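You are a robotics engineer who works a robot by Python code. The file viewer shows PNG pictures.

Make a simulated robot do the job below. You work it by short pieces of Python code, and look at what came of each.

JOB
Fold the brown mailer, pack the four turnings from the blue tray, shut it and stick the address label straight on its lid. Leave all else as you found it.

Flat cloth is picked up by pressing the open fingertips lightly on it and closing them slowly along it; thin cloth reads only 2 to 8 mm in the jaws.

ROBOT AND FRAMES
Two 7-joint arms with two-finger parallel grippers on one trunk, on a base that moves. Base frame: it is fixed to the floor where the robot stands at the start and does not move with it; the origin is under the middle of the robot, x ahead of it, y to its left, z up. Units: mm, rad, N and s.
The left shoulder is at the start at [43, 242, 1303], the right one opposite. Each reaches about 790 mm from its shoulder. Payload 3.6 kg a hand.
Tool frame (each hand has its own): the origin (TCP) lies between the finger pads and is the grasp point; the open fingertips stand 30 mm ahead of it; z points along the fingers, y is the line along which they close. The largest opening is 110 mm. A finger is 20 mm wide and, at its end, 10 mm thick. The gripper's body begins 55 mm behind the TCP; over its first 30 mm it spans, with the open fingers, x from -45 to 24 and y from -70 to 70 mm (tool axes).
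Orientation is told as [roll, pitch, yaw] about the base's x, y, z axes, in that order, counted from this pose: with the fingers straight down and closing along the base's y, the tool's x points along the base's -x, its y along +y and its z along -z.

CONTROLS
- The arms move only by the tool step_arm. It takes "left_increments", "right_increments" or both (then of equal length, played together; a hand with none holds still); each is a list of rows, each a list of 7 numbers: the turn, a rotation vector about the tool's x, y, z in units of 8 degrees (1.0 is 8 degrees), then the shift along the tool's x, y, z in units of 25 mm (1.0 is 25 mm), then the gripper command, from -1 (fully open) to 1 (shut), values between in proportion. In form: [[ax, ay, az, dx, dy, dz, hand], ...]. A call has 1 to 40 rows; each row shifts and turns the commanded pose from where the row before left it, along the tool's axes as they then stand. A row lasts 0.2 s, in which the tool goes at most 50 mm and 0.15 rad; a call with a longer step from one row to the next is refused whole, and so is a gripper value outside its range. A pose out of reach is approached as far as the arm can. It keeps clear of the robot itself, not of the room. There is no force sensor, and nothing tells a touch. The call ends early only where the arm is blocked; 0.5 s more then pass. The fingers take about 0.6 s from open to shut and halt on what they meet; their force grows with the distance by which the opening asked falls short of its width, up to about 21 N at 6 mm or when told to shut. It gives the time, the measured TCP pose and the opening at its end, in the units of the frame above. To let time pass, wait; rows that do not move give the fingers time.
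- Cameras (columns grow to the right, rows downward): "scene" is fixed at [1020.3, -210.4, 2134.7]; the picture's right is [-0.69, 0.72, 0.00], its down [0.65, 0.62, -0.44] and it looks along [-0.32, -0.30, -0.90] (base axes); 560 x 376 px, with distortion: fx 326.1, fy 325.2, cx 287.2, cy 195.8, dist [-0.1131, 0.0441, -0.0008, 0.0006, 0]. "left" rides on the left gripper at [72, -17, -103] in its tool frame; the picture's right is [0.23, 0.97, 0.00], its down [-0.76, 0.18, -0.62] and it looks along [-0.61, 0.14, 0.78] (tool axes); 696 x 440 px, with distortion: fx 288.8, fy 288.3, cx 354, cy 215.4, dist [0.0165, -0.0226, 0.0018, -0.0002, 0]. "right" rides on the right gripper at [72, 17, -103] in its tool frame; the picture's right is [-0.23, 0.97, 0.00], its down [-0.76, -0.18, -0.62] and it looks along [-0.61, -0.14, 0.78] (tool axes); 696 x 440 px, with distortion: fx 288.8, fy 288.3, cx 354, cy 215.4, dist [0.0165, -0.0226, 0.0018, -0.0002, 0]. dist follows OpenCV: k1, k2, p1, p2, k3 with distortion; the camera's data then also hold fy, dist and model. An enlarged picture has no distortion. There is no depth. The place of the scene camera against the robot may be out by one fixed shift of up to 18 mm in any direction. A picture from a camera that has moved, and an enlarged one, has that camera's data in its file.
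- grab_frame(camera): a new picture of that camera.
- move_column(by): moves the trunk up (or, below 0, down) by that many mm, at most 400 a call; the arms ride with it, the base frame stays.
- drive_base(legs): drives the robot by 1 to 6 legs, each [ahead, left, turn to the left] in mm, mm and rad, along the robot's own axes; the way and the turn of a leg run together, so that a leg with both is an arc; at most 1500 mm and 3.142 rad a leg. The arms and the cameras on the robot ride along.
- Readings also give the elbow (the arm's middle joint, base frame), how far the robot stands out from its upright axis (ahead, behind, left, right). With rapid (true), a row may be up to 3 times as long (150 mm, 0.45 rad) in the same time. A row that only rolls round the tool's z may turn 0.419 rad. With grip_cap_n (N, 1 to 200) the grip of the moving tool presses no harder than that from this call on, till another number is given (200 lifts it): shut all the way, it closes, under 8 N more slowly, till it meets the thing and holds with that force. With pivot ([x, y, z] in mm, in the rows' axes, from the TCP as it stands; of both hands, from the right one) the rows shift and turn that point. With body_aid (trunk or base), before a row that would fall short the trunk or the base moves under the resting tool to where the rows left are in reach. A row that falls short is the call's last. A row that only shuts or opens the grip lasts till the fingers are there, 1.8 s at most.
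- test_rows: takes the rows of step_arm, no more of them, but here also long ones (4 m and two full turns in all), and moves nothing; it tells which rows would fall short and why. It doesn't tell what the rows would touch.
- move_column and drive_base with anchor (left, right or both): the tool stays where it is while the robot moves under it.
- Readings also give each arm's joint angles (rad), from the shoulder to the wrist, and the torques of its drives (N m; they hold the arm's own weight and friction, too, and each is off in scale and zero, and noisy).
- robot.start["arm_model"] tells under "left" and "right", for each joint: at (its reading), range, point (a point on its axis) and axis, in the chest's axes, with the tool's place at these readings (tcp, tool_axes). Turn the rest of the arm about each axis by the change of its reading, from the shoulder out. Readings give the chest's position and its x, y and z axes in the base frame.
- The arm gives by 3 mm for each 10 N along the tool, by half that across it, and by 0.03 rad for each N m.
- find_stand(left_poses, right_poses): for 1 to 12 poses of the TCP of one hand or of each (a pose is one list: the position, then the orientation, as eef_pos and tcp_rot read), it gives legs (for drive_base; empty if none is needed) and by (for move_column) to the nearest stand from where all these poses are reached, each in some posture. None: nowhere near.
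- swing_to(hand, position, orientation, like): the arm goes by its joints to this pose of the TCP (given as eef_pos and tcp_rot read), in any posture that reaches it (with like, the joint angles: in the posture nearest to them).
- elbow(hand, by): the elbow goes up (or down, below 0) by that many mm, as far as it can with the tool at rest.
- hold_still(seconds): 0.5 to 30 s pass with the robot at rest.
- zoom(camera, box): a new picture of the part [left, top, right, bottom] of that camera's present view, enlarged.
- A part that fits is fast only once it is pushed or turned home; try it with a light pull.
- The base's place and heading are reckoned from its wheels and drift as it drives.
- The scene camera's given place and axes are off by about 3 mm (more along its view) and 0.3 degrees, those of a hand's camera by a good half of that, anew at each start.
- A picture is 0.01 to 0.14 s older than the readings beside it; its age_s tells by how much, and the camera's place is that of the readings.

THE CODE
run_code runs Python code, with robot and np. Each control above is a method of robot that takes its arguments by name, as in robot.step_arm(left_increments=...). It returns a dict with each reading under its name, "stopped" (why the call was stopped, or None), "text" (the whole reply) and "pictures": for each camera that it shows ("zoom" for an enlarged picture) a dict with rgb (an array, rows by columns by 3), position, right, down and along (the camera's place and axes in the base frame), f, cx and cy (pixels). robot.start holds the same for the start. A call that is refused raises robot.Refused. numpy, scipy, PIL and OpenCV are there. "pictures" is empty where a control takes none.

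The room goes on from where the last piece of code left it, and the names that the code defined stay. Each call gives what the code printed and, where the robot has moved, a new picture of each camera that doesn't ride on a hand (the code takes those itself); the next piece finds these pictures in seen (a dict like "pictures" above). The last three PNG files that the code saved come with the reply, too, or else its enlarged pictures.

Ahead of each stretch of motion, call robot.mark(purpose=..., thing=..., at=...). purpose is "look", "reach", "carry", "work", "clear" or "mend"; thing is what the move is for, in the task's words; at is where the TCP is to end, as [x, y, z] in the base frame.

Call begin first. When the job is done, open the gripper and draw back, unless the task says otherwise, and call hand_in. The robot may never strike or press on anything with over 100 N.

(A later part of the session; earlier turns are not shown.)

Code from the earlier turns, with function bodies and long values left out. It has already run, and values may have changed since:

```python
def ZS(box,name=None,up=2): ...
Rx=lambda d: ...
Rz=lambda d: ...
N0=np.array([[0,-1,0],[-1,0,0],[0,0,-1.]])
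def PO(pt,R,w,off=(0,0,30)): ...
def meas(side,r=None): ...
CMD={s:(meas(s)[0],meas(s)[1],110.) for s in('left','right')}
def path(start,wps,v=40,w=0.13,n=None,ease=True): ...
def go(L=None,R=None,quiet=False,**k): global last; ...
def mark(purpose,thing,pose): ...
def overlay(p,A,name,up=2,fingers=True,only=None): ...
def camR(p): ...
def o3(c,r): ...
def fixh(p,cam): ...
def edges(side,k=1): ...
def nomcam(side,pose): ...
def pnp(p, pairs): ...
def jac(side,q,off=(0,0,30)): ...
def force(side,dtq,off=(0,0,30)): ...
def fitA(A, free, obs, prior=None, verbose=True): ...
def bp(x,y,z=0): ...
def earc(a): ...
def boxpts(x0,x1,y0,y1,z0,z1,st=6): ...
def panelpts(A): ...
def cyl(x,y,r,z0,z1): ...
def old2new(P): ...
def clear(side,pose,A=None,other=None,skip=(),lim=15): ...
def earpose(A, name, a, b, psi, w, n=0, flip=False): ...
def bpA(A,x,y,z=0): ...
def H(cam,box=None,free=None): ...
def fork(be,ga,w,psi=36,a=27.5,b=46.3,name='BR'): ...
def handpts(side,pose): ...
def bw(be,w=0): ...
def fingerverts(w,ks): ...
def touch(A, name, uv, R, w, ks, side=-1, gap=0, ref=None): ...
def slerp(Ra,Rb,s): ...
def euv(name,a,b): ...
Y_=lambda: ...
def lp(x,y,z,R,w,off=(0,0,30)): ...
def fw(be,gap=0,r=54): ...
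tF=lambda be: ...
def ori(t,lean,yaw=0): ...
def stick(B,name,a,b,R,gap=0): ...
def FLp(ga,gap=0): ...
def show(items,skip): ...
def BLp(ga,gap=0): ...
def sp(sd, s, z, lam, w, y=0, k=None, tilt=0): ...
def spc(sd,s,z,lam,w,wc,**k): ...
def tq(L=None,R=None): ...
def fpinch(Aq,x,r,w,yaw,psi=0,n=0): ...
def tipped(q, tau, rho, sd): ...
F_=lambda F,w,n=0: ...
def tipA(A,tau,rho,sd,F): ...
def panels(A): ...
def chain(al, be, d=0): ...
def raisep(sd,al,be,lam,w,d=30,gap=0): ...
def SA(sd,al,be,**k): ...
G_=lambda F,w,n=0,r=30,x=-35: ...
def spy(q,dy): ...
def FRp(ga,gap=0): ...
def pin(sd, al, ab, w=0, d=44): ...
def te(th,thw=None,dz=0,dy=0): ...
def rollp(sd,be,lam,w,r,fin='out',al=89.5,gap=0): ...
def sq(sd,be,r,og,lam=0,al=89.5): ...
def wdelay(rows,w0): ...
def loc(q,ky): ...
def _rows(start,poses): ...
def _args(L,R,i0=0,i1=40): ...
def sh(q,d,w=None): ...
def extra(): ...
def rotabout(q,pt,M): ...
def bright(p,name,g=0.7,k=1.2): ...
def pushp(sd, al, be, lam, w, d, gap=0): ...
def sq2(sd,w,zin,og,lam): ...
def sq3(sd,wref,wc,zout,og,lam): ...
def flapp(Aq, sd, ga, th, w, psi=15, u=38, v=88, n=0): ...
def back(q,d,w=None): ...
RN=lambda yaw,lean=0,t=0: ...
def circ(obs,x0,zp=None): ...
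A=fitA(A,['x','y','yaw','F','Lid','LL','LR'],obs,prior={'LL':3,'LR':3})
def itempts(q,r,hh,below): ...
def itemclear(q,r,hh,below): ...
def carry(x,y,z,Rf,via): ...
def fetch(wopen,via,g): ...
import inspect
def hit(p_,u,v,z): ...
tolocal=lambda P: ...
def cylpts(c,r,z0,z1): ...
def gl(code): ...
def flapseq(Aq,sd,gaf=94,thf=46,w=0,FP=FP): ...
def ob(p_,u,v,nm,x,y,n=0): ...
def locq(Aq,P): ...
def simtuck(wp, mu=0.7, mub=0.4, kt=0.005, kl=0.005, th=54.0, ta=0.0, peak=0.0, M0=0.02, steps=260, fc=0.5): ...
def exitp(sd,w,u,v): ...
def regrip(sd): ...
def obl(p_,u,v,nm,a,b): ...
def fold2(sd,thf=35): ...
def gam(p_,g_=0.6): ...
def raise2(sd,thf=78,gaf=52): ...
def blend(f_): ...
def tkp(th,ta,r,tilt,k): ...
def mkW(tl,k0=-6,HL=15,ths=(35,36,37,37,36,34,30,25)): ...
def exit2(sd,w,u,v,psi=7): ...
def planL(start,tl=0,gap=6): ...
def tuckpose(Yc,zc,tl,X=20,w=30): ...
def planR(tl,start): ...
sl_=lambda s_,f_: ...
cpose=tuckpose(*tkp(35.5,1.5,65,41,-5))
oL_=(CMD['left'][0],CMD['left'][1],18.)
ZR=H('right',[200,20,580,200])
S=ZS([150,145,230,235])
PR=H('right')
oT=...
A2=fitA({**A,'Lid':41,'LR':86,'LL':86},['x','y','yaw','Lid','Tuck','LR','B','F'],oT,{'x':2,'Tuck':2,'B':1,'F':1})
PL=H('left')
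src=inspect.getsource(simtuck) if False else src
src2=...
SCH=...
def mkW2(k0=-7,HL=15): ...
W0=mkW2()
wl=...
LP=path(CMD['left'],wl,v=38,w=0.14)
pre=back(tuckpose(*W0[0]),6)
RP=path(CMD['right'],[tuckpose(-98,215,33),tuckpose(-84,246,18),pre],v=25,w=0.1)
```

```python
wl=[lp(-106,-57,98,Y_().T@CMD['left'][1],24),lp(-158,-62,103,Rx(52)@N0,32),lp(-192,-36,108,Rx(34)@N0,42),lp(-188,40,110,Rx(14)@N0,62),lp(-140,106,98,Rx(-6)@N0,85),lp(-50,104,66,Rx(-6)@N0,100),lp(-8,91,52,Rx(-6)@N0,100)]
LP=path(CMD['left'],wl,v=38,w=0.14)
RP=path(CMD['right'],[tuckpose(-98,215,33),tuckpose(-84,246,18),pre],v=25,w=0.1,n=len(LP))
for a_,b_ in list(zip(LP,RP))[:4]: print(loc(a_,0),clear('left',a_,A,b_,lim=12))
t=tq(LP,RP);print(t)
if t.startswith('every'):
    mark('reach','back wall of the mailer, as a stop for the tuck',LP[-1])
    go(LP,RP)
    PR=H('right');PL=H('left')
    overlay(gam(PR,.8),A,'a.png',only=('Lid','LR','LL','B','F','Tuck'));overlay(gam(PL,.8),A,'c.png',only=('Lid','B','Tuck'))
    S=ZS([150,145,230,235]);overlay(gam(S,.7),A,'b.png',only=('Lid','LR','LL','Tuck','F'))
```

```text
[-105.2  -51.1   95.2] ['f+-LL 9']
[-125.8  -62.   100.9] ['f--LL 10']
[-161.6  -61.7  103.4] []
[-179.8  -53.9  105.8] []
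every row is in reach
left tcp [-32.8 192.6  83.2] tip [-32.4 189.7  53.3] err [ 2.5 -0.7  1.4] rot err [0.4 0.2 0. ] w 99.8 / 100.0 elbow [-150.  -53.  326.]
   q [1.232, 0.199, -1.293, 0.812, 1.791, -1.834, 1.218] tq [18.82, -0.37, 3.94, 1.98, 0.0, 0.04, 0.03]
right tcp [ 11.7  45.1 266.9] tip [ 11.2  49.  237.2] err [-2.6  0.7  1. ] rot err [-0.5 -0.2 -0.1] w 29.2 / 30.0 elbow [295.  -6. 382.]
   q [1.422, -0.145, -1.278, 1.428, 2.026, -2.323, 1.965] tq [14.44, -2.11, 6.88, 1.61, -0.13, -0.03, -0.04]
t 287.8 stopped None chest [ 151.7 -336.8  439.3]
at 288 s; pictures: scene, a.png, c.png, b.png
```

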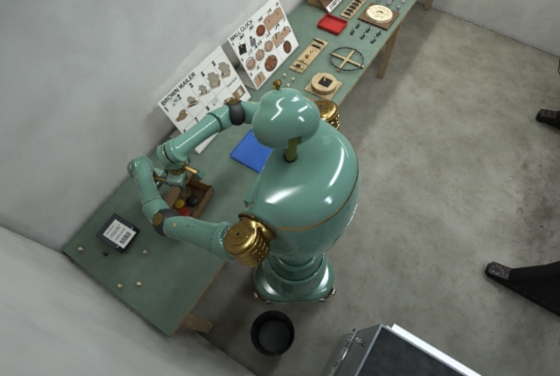

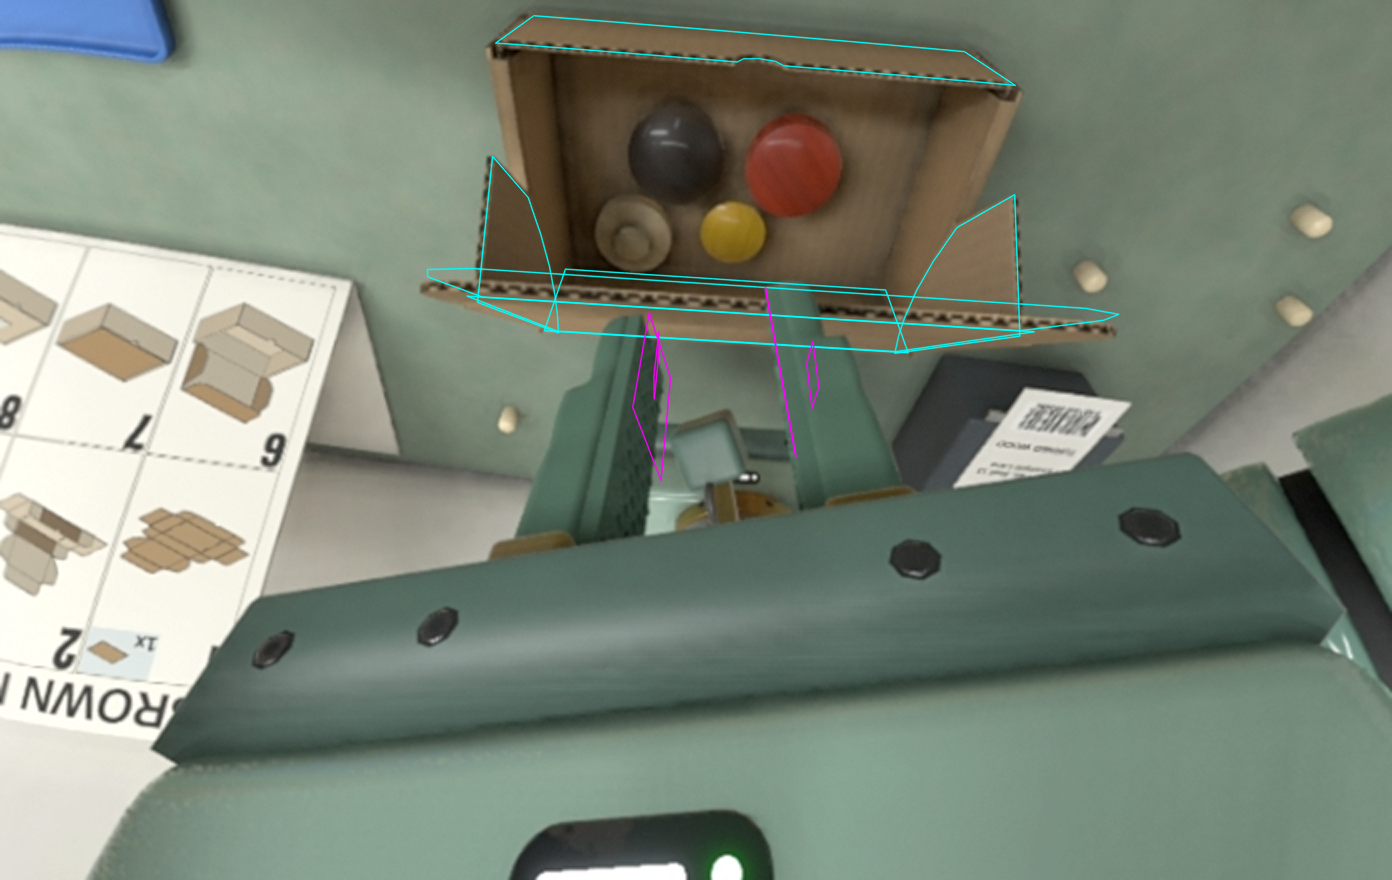

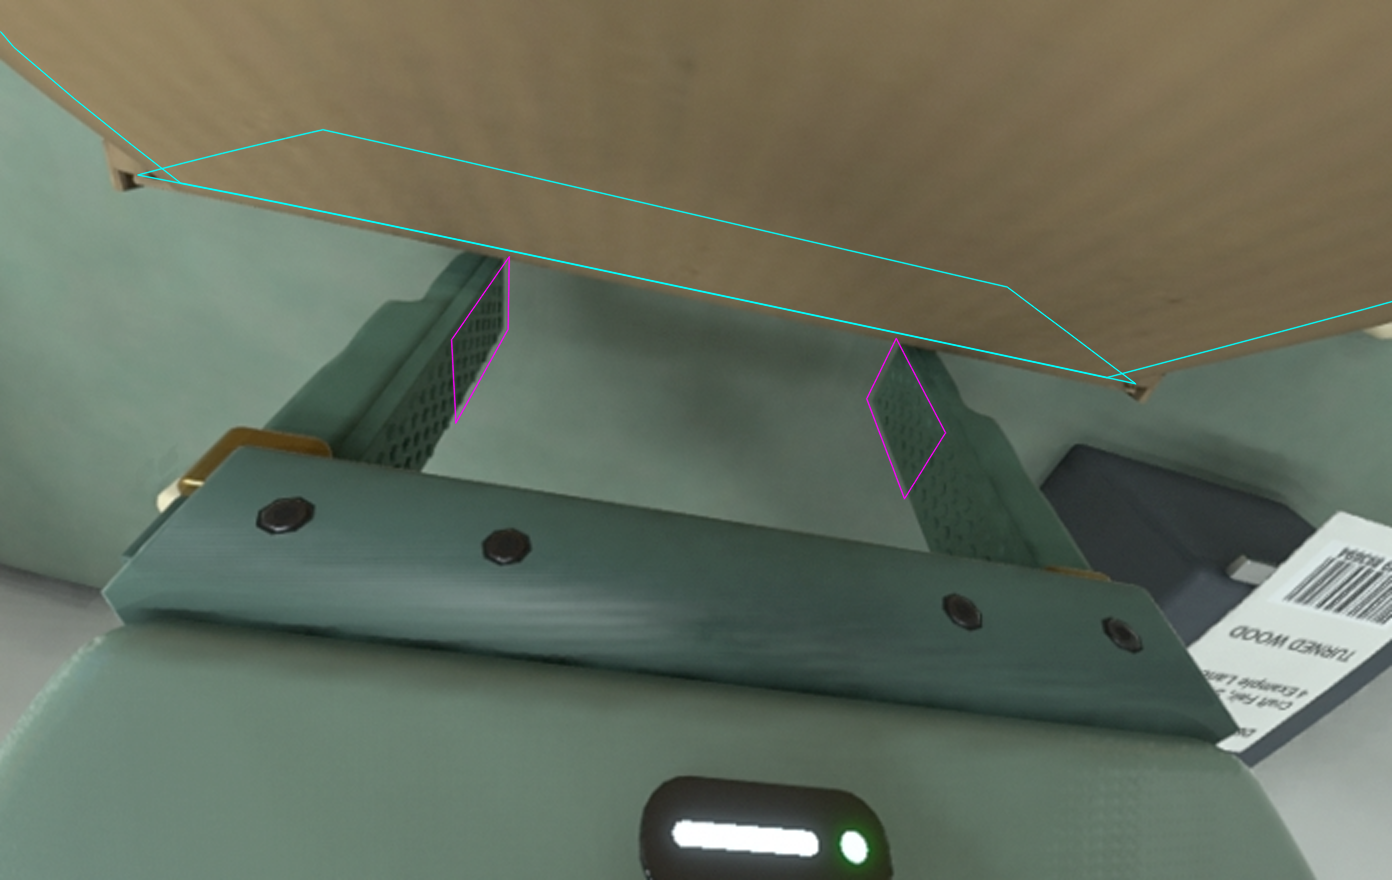

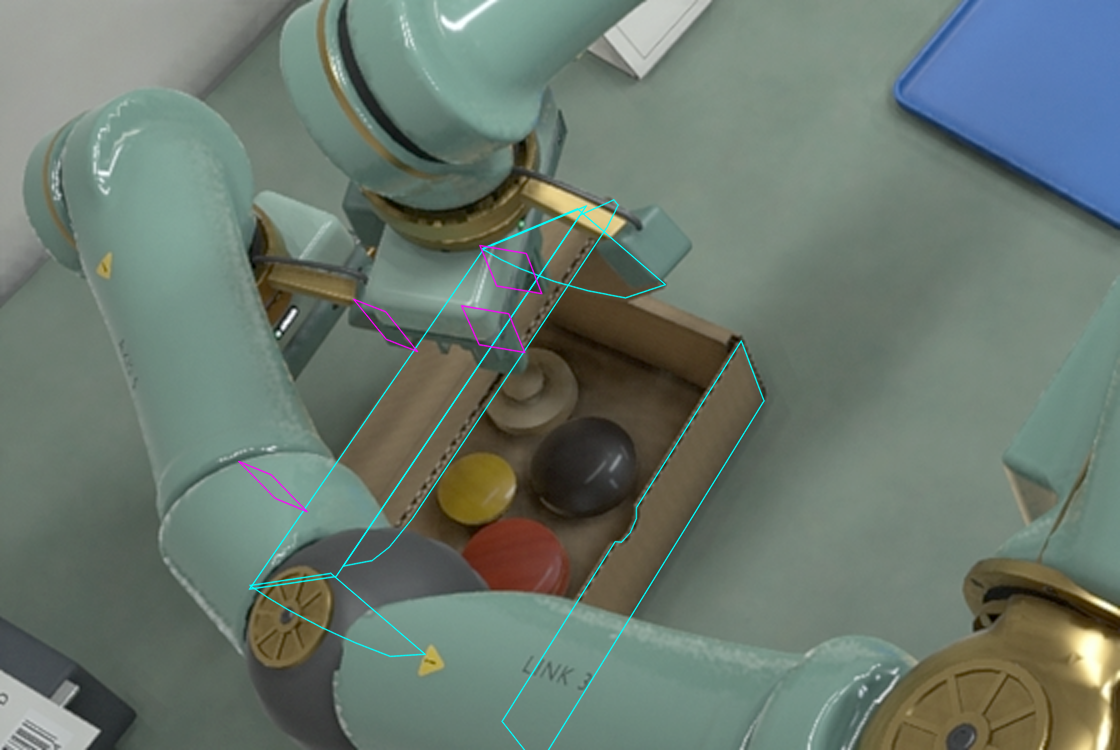

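```python
PLab3=PL;PRlab=PR;ZLab3=H('left',[500,200,696,400])
ZR=H('right',[200,0,580,200]);overlay(gam(ZR,.8),A,'a.png',only=('Lid','B','F','Tuck'))
oT=[obl(PR,520,291,'Tuck',(-79,355.3,-1.25),(79,355.3,-1.25)),obl(PR,1000,322,'Tuck',(-79,355.3,-1.25),(79,355.3,-1.25)),
    obl(S,570,268,'Tuck',(-79,355.3,-1.25),(79,355.3,-1.25)),obl(S,402,521,'Tuck',(-79,355.3,-1.25),(79,355.3,-1.25)),
    obl(PR,560,48,'F',(-100,-145.5,-1.25),(100,-145.5,-1.25)),obl(PR,960,80,'F',(-100,-145.5,-1.25),(100,-145.5,-1.25)),
    ob(PR,490,157,'LR',166.3,261.6,-1.25),ob(PR,1017,197,'LL',-166.3,261.6,-1.25),
    obl(PL,300,218,'B',(-100,145.2,-2.5),(100,145.2,-2.5)),obl(PL,1050,371,'B',(-100,145.2,-2.5),(100,145.2,-2.5)),ob(S,741,342,'F',112.9,-145.5,-1.25)]
A2=fitA(A,['x','y','yaw','Lid','Tuck','B','F','LL','LR'],oT,{'x':2,'Tuck':1.5,'B':1,'F':1,'LL':2,'LR':2});print(180-A2['B']-A2['Lid'])
T=panels(A2)['Tuck'][0];E=(T@np.array([0,355.3,-2.5,1]))[:3];print('edge local',locq(A2,E))
T=panels(A2)['B'][0];q=meas('left')
for k_ in(1,-1):
    P=q[0]+q[1]@[10,k_*55,30];print('gap',np.round((np.linalg.inv(T)@np.r_[P,1])[:3],1))
```

```text
{'x': -14.5, 'y': 101.4, 'yaw': 8.2, 'Lid': 40.5, 'Tuck': -1.2, 'B': 90.1, 'F': 88.0, 'LL': 86.7, 'LR': 87.3} res [ 0.9  1.2 -0.8 -1.2  0.5  0.3 -0.   0.4  0.2 -0.1 -0.3 -0.   0.2 -0.5  0.2  0.4  0.2]
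49.482074183110086
edge local [  0.         -60.2043912  230.52431386]
gap [-60.1 130.5  -6.9]
gap [ 49.9 130.2  -6.9]
at 288 s; pictures: a.png
```

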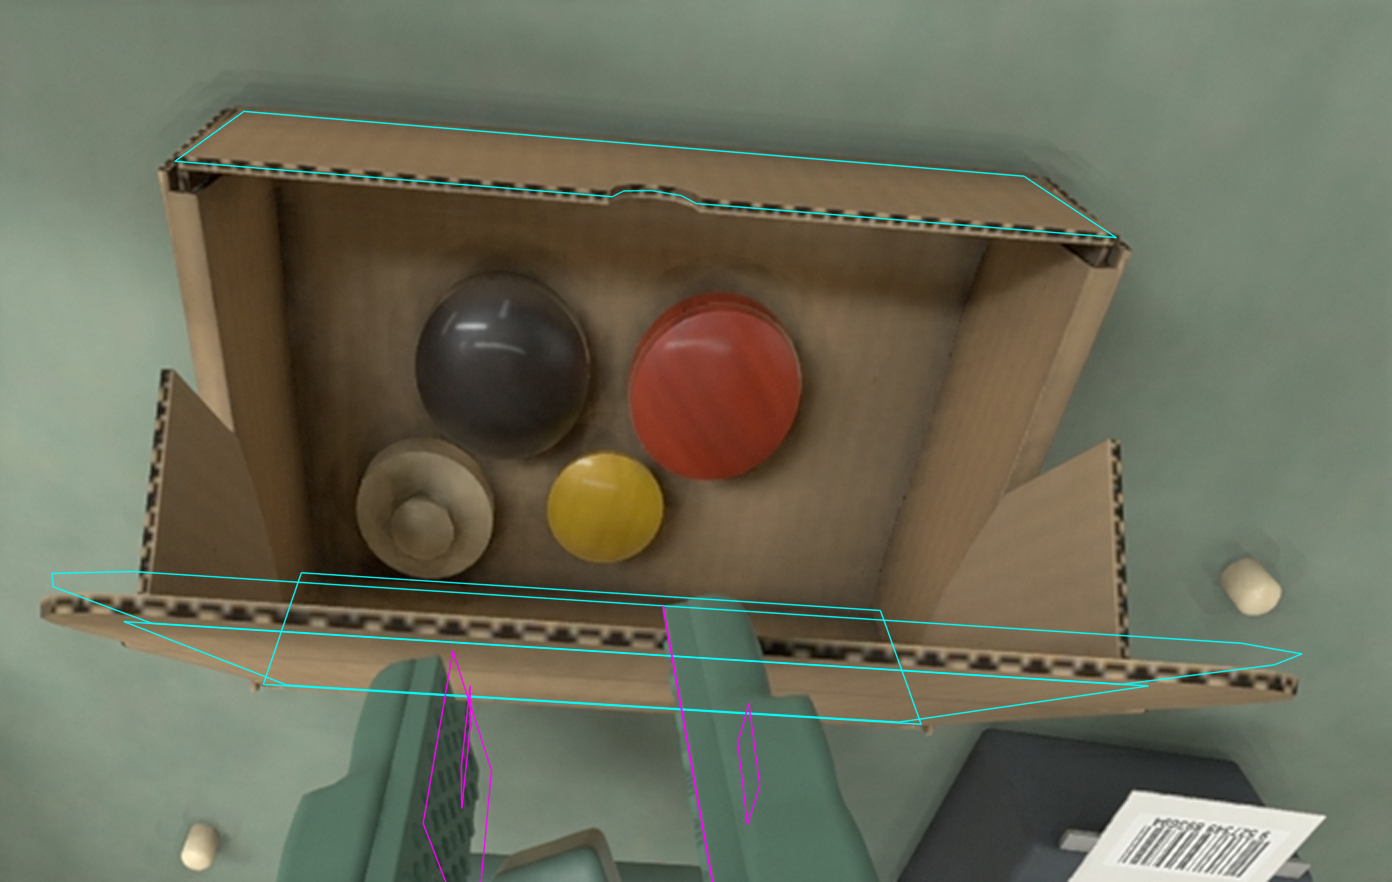

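```python
A.update(A2)
SCH=[(49.8,-1,8),(48.6,7,14),(46.8,16,22),(44.5,28,30),(42.5,42,37),(40.5,57,41),(38.5,72,41),(37,85,35),(35,97,27),(33,106,19),(30,108,12),(26,108,6)]
W0=mkW2(k0=-6.5);TP=[tuckpose(*w_) for w_ in W0]
Ls=sh(CMD['left'],(0,-4.8,-1.5))
RP=[TP[0]]+path(TP[0],TP[1:6],v=16,w=0.1,ease=True)
print(len(RP),tq([Ls],RP))
mark('work','fold the front tuck',TP[5])
go([Ls],RP)
A.update(Lid=180-A['B']-40.5,Tuck=57)
PR=H('right');overlay(gam(PR,.7),A,'a.png',only=('Lid','LR','LL','B','F','Tuck'))
S=ZS([150,145,230,235]);overlay(gam(S,.7),A,'b.png',only=('Lid','LR','LL','Tuck','F'))
```

```text
11 every row is in reach
left tcp [-34.  189.4  80.6] tip [-33.7 186.6  50.7] err [0.6 0.9 0.3] rot err [0.6 0.2 0.1] w 99.8 / 100.0 elbow [-153.  -53.  321.]
   q [1.223, 0.218, -1.295, 0.848, 1.785, -1.829, 1.239] tq [16.72, -1.06, 3.47, 2.32, 0.74, -0.53, -0.02]
right tcp [ 19.9 -12.3 173.8] tip [ 16.9   7.1 151.1] err [-1.6 -3.5  1. ] rot err [-0.3  0.2  0.3] w 29.2 / 30.0 elbow [306. -22. 316.]
   q [1.232, -0.105, -1.684, 1.862, 1.323, -2.307, 2.353] tq [10.88, -0.7, 6.44, 0.57, -0.96, -0.84, -0.03]
t 290.4 stopped None chest [ 151.5 -337.1  439.6]
at 290 s; pictures: scene, a.png, b.png
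```

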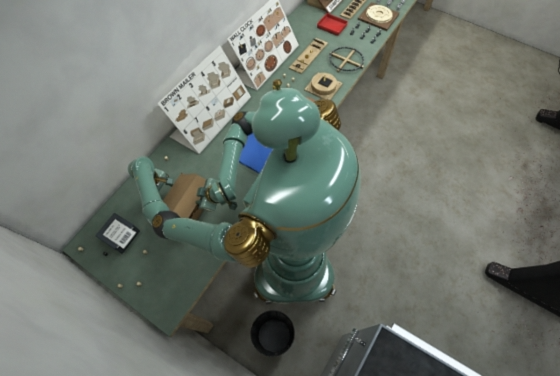

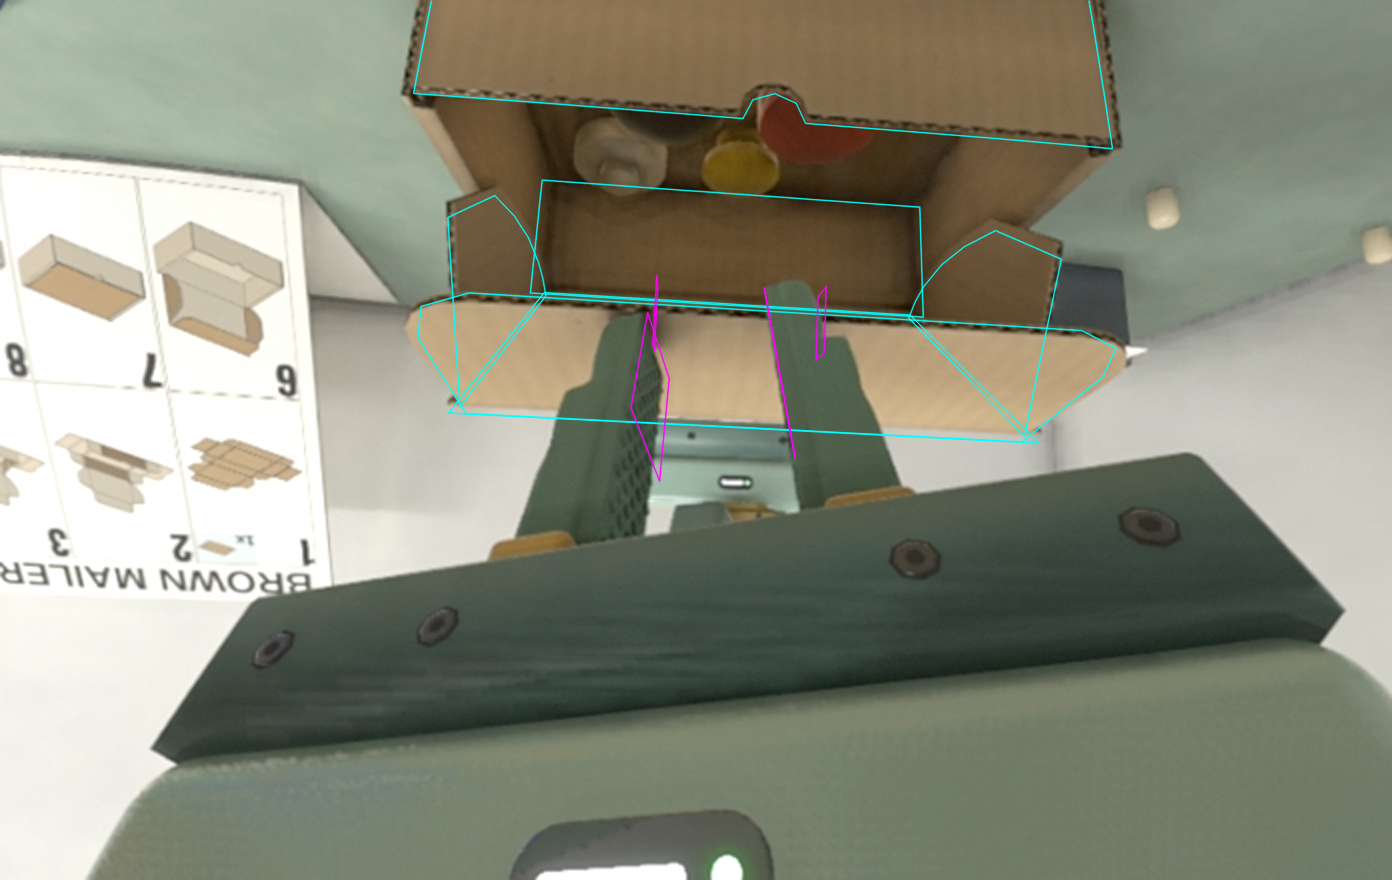

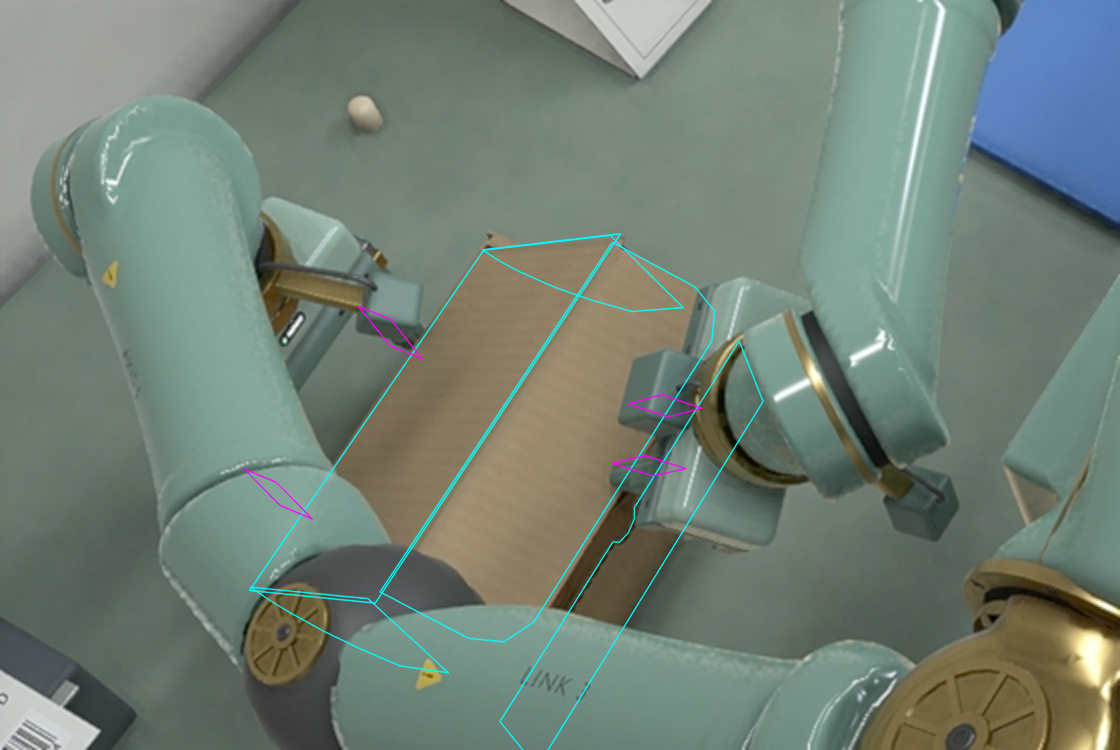

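```python
TP2=[sh(q,(0,c_,0)) for q,c_ in zip(TP[6:10],(2,3,3.5,4))]
RP=path(CMD['right'],TP2,v=15,w=0.1)
print(len(RP),tq(None,RP))
go(None,RP)
A.update(Lid=180-A['B']-33,Tuck=105)
PR=H('right');overlay(gam(PR,.7),A,'a.png',only=('Lid','LR','LL','B','F','Tuck'))
S=ZS([150,145,230,235]);overlay(gam(S,.7),A,'b.png',only=('Lid','LR','LL','Tuck','F'))
```

```text
8 every row is in reach
left tcp [-33.7 188.8  80.3] tip [-33.4 186.   50.4] err [ 0.8  0.3 -0. ] rot err [0.5 0.2 0.2] w 99.8 / 100.0 elbow [-153.  -53.  321.]
   q [1.223, 0.216, -1.295, 0.846, 1.787, -1.831, 1.241] tq [17.64, -0.57, 3.64, 2.53, 0.43, -0.36, -0.1]
right tcp [ 14.5  19.9 132.5] tip [ 13.   29.4 104.1] err [-2.4 -3.2  2.3] rot err [-0.3  0.2  0.1] w 29.1 / 30.0 elbow [315. -23. 306.]
   q [1.192, -0.084, -1.543, 1.573, 1.459, -1.993, 1.913] tq [11.91, -1.28, 6.47, 1.13, -0.69, -0.29, -0.11]
t 292.2 stopped None chest [ 151.5 -337.3  439.6]
at 292 s; pictures: scene, a.png, b.png
```

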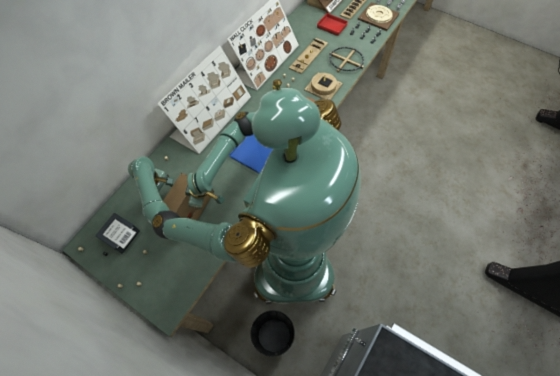

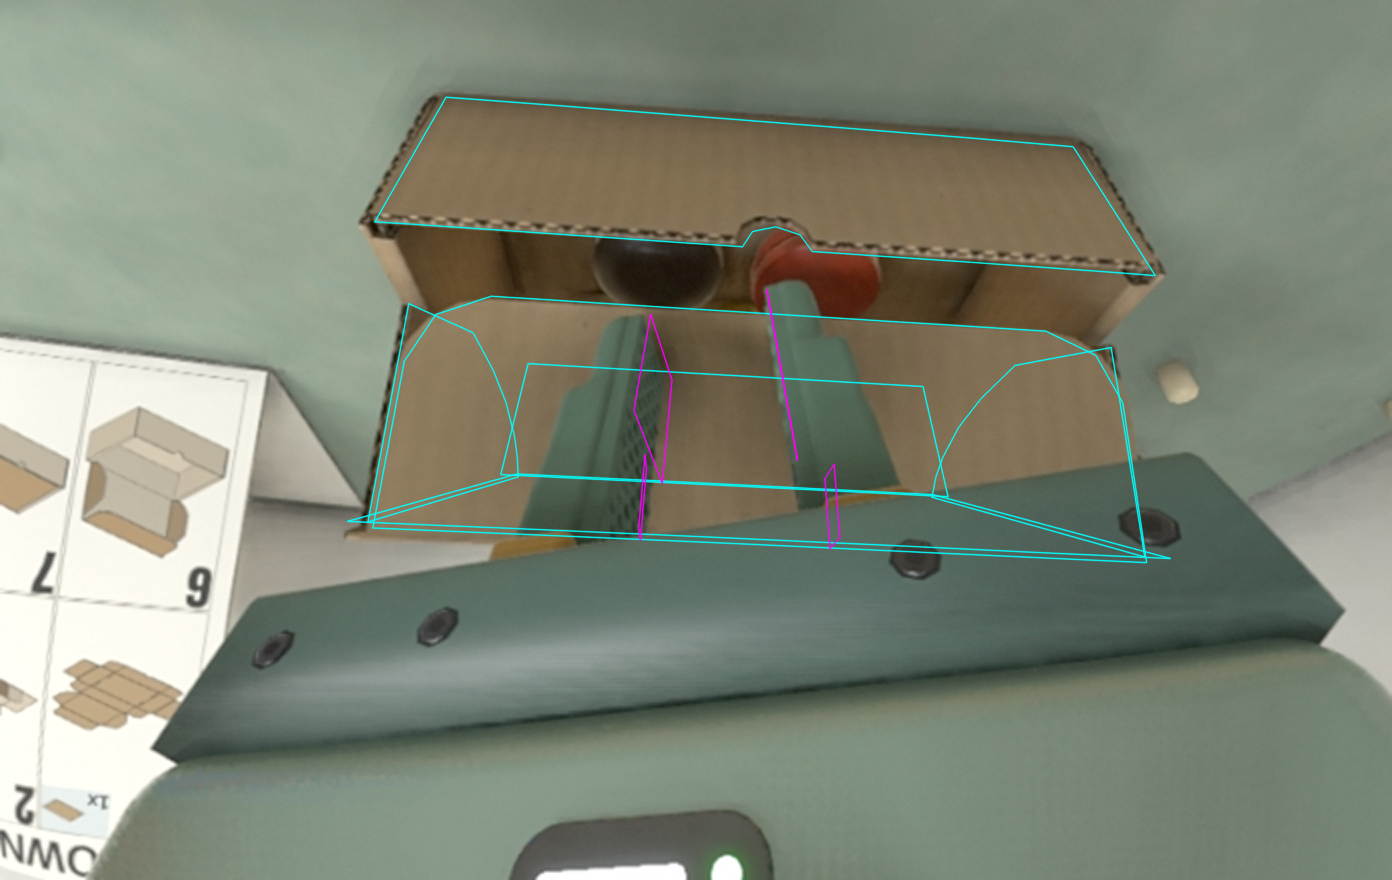

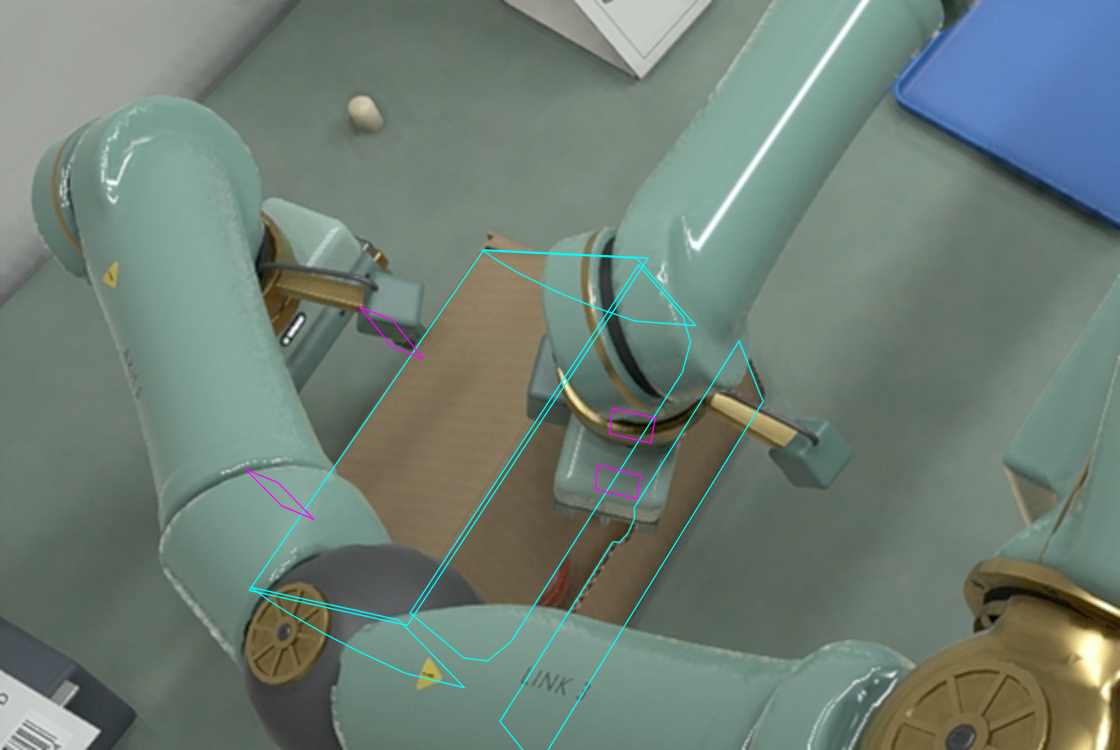

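```python
oT=[ob(PR,347,536,'Lid',105.3,290.3,-1.25),obl(PR,560,301,'Tuck',(-79,355.3,-2.5),(79,355.3,-2.5)),obl(PR,980,326,'Tuck',(-79,355.3,-2.5),(79,355.3,-2.5)),
    ob(PR,406,305,'LR',166.3,261.6,-1.25),ob(PR,1116,350,'LL',-166.3,261.6,-1.25),
    obl(PR,480,224,'F',(-100,-145.5,-1.25),(100,-145.5,-1.25)),obl(PR,1060,264,'F',(-100,-145.5,-1.25),(100,-145.5,-1.25)),
    obl(PR,480,95,'F',(-100,-74.4,-2.5),(100,-74.4,-2.5)),obl(PR,1060,138,'F',(-100,-74.4,-2.5),(100,-74.4,-2.5)),
    obl(S,440,565,'Lid',(-100,290.3,-2.5),(100,290.3,-2.5)),obl(S,520,440,'Lid',(-100,290.3,-2.5),(100,290.3,-2.5)),ob(S,484,250,'Lid',105.3,145.2,-2.5),
    obl(S,600,573,'F',(-100,-145.5,-1.25),(100,-145.5,-1.25))]
A2=fitA(A,['x','y','yaw','Lid','Tuck','B','F','LL','LR'],oT,{'x':1,'y':2,'B':1,'F':1,'LL':2,'LR':2});print(180-A2['B']-A2['Lid'])
T=panels(A2)['Tuck'][0]
for v_ in(290.3,355.3): print('tuck outer',v_,np.round(locq(A2,(T@np.array([0,v_,-2.5,1]))[:3]),1))
Tf=panels(A2)['F'][0];print('wall top inner',np.round(locq(A2,(Tf@np.array([50,-145.5,0,1]))[:3]),1))
q=meas('right')
for ky in(1,-1):
  for x_,y_ in((-10,15),(-10,22),(10,15),(10,22)):
    P=q[0]+q[1]@[x_,ky*y_,30];t_=(np.linalg.inv(T)@np.r_[P,1]);print(ky,x_,y_,np.round(locq(A2,P),1),'r',round(t_[1]-290.3,1),'n',round(t_[2]+2.5,1))
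```

```text
{'x': -15.0, 'y': 101.0, 'yaw': 8.3, 'Lid': 54.7, 'Tuck': 105.8, 'B': 91.2, 'F': 87.5, 'LL': 88.0, 'LR': 88.3} res [ 0.5 -0.3 -0.4  0.1 -0.1  0.2  0.1  0.2 -0.3 -0.4 -0.   0.4  0.6  1.1  0.3 -0.6  0.1 -0.1  1.2  0.8 -1.2]
34.00476882364209
tuck outer 290.3 [ -0.  -48.7 150.7]
tuck outer 355.3 [ -0.  -68.9  88.9]
wall top inner [ 50.  -76.2  69.4]
1 -10 15 [  0.1 -70.  105.8] r 49.3 n -6.3
1 -10 22 [ -6.6 -71.9 105.2] r 50.5 n -7.9
1 10 15 [  6.  -88.1  99.7] r 60.8 n -21.6
1 10 22 [ -0.7 -90.1  99. ] r 62.0 n -23.2
-1 -10 15 [ 28.8 -61.7 108.5] r 44.1 n 0.8
-1 -10 22 [ 35.5 -59.7 109.2] r 42.9 n 2.4
-1 10 15 [ 34.7 -79.8 102.4] r 55.6 n -14.5
-1 10 22 [ 41.4 -77.8 103. ] r 54.4 n -12.8
at 292 s; pictures: none, as the robot has not moved
```

```python
A.update(A2)
def tuckpt(th_,ta,r):
    T=panels({**A,'Lid':180-A['B']-th_,'Tuck':ta})['Tuck'][0];return (T@np.array([30,290.3+r,-2.5,1]))[:3]
from scipy.optimize import brentq
c_now=tuckpt(34.0,105.8,44);q0=CMD['right'];offc=np.array([-10,-16,30.]);pc0=q0[0]+q0[1]@offc
wps=[]
for th_,Yt,tl in[(31,-69.8,15),(27.5,-70.8,10),(24,-71.8,6),(20.5,-72.8,2)]:
    ta=brentq(lambda t_:locq(A,tuckpt(th_,t_,65))[1]-Yt,90,120)
    q=PO(pc0+tuckpt(th_,ta,44)-c_now,Y_()@Rx(tl)@Rz(17)@N0,30,offc);wps.append(q)
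    print(th_,round(ta,1),np.round(locq(A,tuckpt(th_,ta,65)),1),loc(q,0),clear('right',q,{**A,'Lid':180-A['B']-th_,'Tuck':ta},CMD['left'],lim=6))
RP=path(q0,wps,v=8,w=0.06)
print(len(RP),tq(None,RP))
mark('work','put the tuck inside the front wall',RP[-1])
go(None,RP)
A.update(Lid=180-A['B']-20.5,Tuck=ta)
PR=H('right');overlay(gam(PR,.7),A,'a.png',only=('Lid','LR','LL','F','Tuck'))
S=ZS([150,145,230,235]);overlay(gam(S,.7),A,'b.png',only=('Lid','LR','LL','Tuck','F'))
overlay(gam(PR,.7),None,'c.png',fingers=False)
```

```text
31 105.8 [ 30.  -69.8  81.4] [ 20.4 -74.1  95.7] ['f+-Tuck 4', 'f--Tuck -0']
27.5 105.3 [ 30.  -70.8  72.8] [ 20.4 -76.5  88.5] ['f+-Tuck 4', 'f--Tuck -0']
24 104.4 [ 30.  -71.8  64.2] [ 20.4 -78.5  81.1] ['f+-Tuck 5', 'f--Lid 4', 'f--Tuck -0']
20.5 103.0 [ 30.  -72.8  55.6] [ 20.4 -80.4  73.6] ['f+-F 4', 'f+-Tuck 5', 'f--F 3', 'f--Lid 1', 'f--Tuck -1']
7 every row is in reach
left tcp [-33.7 188.8  80.3] tip [-33.4 186.   50.4] err [ 0.8  0.3 -0. ] rot err [0.5 0.2 0.2] w 99.8 / 100.0 elbow [-153.  -53.  321.]
   q [1.223, 0.216, -1.295, 0.846, 1.787, -1.831, 1.241] tq [17.71, -0.61, 3.68, 2.4, 0.49, -0.33, -0.11]
right tcp [ 14.8  20.7 104.1] tip [14.6 21.7 74.1] err [-2.1 -2.6  0.5] rot err [-0.1 -0.  -0.1] w 29.1 / 30.0 elbow [300. -33. 295.]
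   q [1.147, -0.124, -1.461, 1.326, 1.667, -1.953, 1.691] tq [13.4, -2.69, 5.93, 1.28, -0.92, -0.28, -0.14]
t 294.1 stopped None chest [ 151.6 -337.3  439.6]
at 294 s; pictures: scene, a.png, b.png, c.png
```

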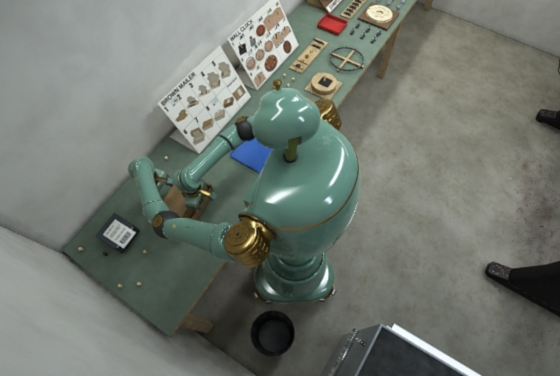

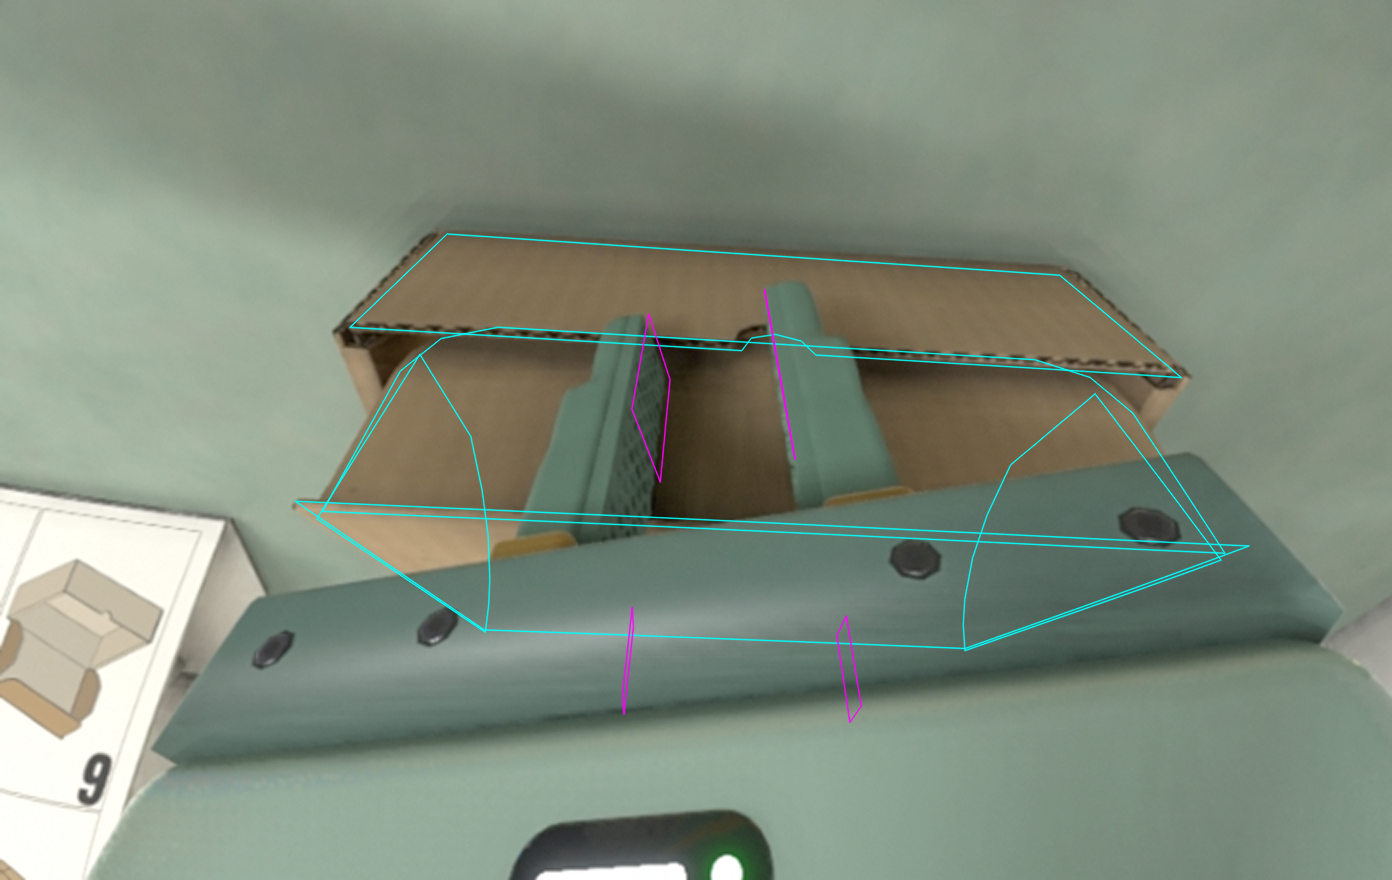

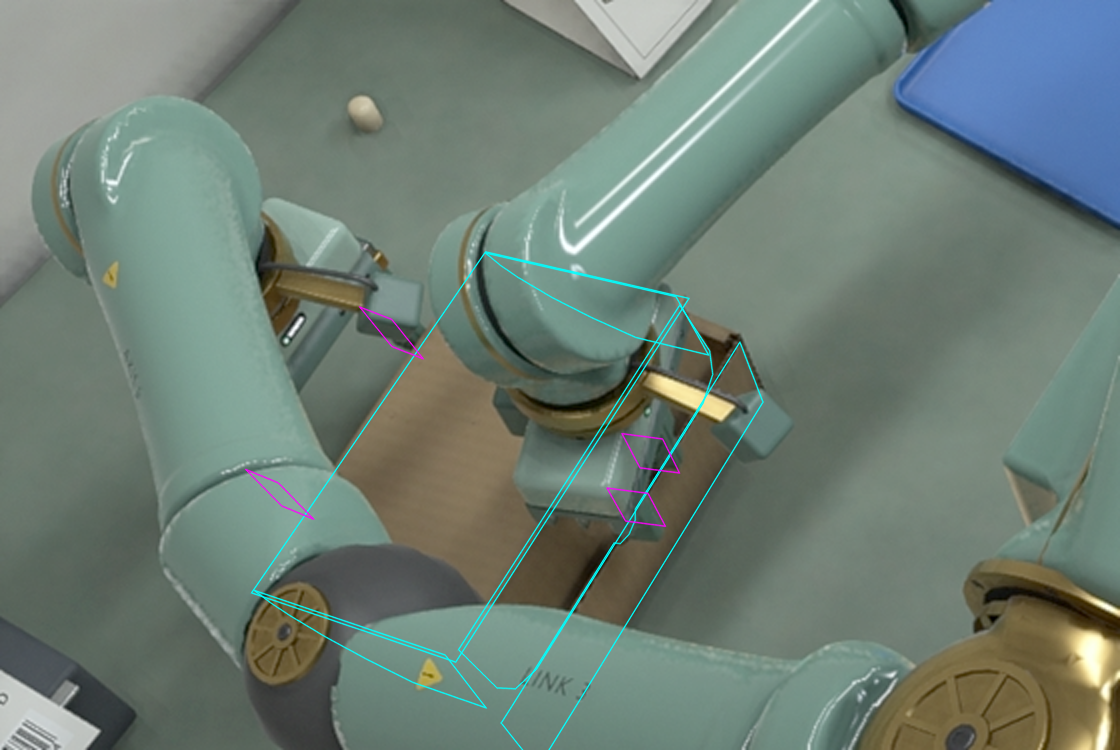

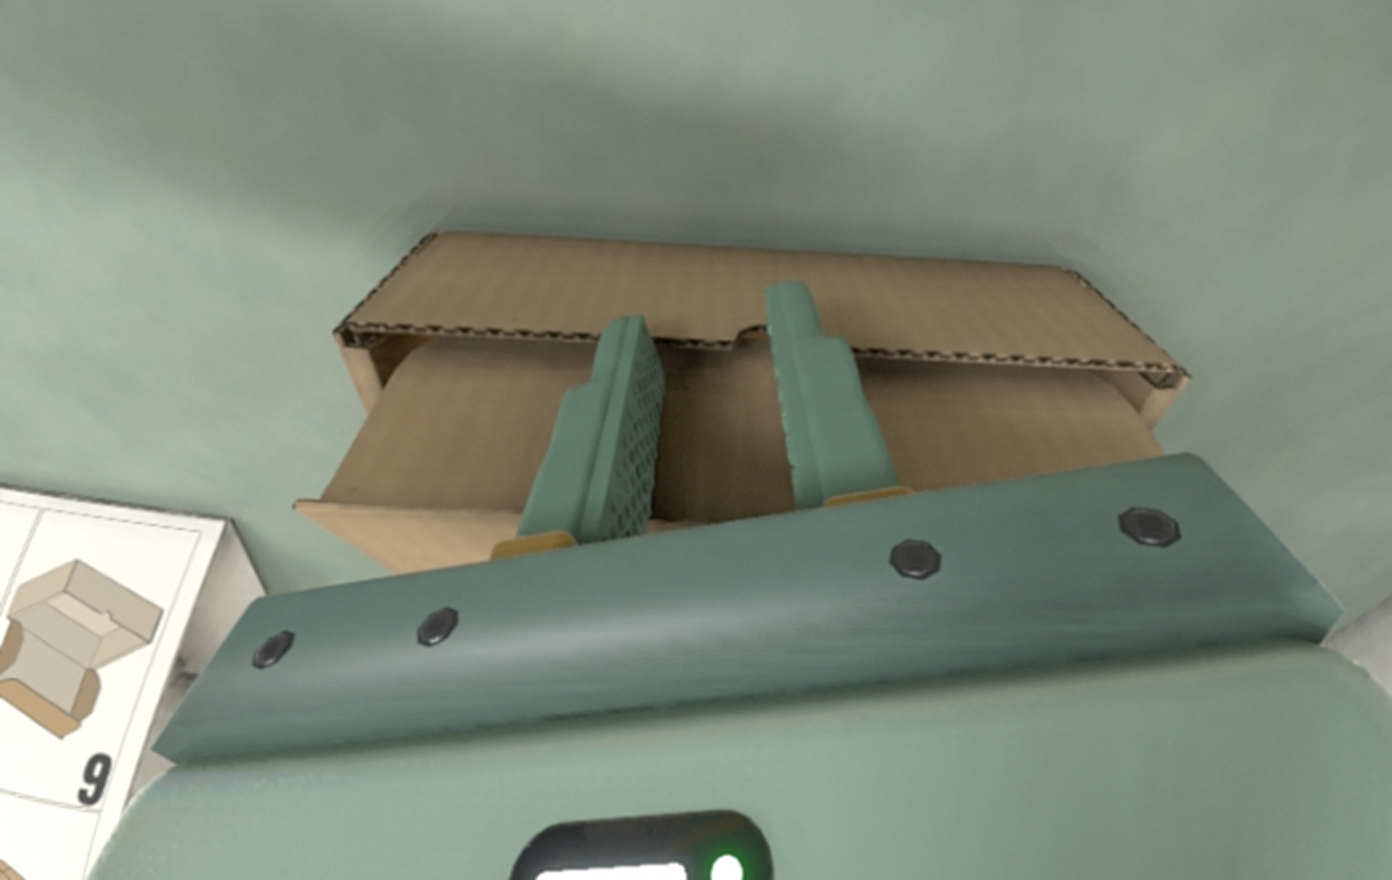

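```python
RPs=Rx(6)@N0
q0=CMD['right']
wps=[sh(q0,(0,-7,0.5)),lp(20,-95,80,Rx(4)@Rz(15)@N0,32),lp(16,-90,118,Rx(6)@Rz(7)@N0,45),lp(10,-72,138,RPs,58),lp(5,-54,130,RPs,60)]
RP=[wps[0]]+path(wps[0],wps[1:],v=26,w=0.12)
for q in RP: print(loc(q,0),clear('right',q,A,CMD['left'],lim=8))
print(tq(None,RP))
mark('reach','lid of the mailer, to press it shut',RP[-1])
go(None,RP)
PR=H('right');overlay(gam(PR,.7),A,'a.png',only=('Lid','F'))
S=ZS([150,145,230,235]);overlay(gam(S,.7),A,'b.png',only=('Lid','F'))
```

```text
[ 20.4 -87.4  74.1] ['f--F 4', 'f--Lid 6', 'f--Tuck 1']
[ 20. -95.  80.] []
[ 18.4 -93.  100.9] []
[ 15.2 -88.5 122.3] []
[ 10.3 -72.9 137.9] []
[  6.6 -60.2 134.5] []
[  5. -54. 130.] ['f+-Lid 8', 'f+-Tuck 8', 'f--Lid 8', 'f--Tuck 8']
every row is in reach
left tcp [-34.5 187.6  80.9] tip [-34.1 184.7  51. ] err [ 0.1 -0.9  0.6] rot err [ 0.3  0.2 -0. ] w 99.8 / 100.0 elbow [-153.  -53.  321.]
   q [1.223, 0.216, -1.295, 0.846, 1.791, -1.834, 1.237] tq [18.9, 0.28, 4.03, 2.17, 0.06, -0.05, 0.06]
right tcp [ -4.9  45.3 158.1] tip [ -5.3  48.1 128.2] err [-3.   0.1 -1.7] rot err [-0.6  0.   0. ] w 60.0 / 60.0 elbow [285. -22. 336.]
   q [1.279, -0.178, -1.438, 1.279, 1.744, -1.991, 2.004] tq [13.77, -2.8, 6.47, 2.3, -0.15, 0.07, 0.01]
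t 296.0 stopped None chest [ 151.5 -337.   439.6]
at 296 s; pictures: scene, a.png, b.png
```

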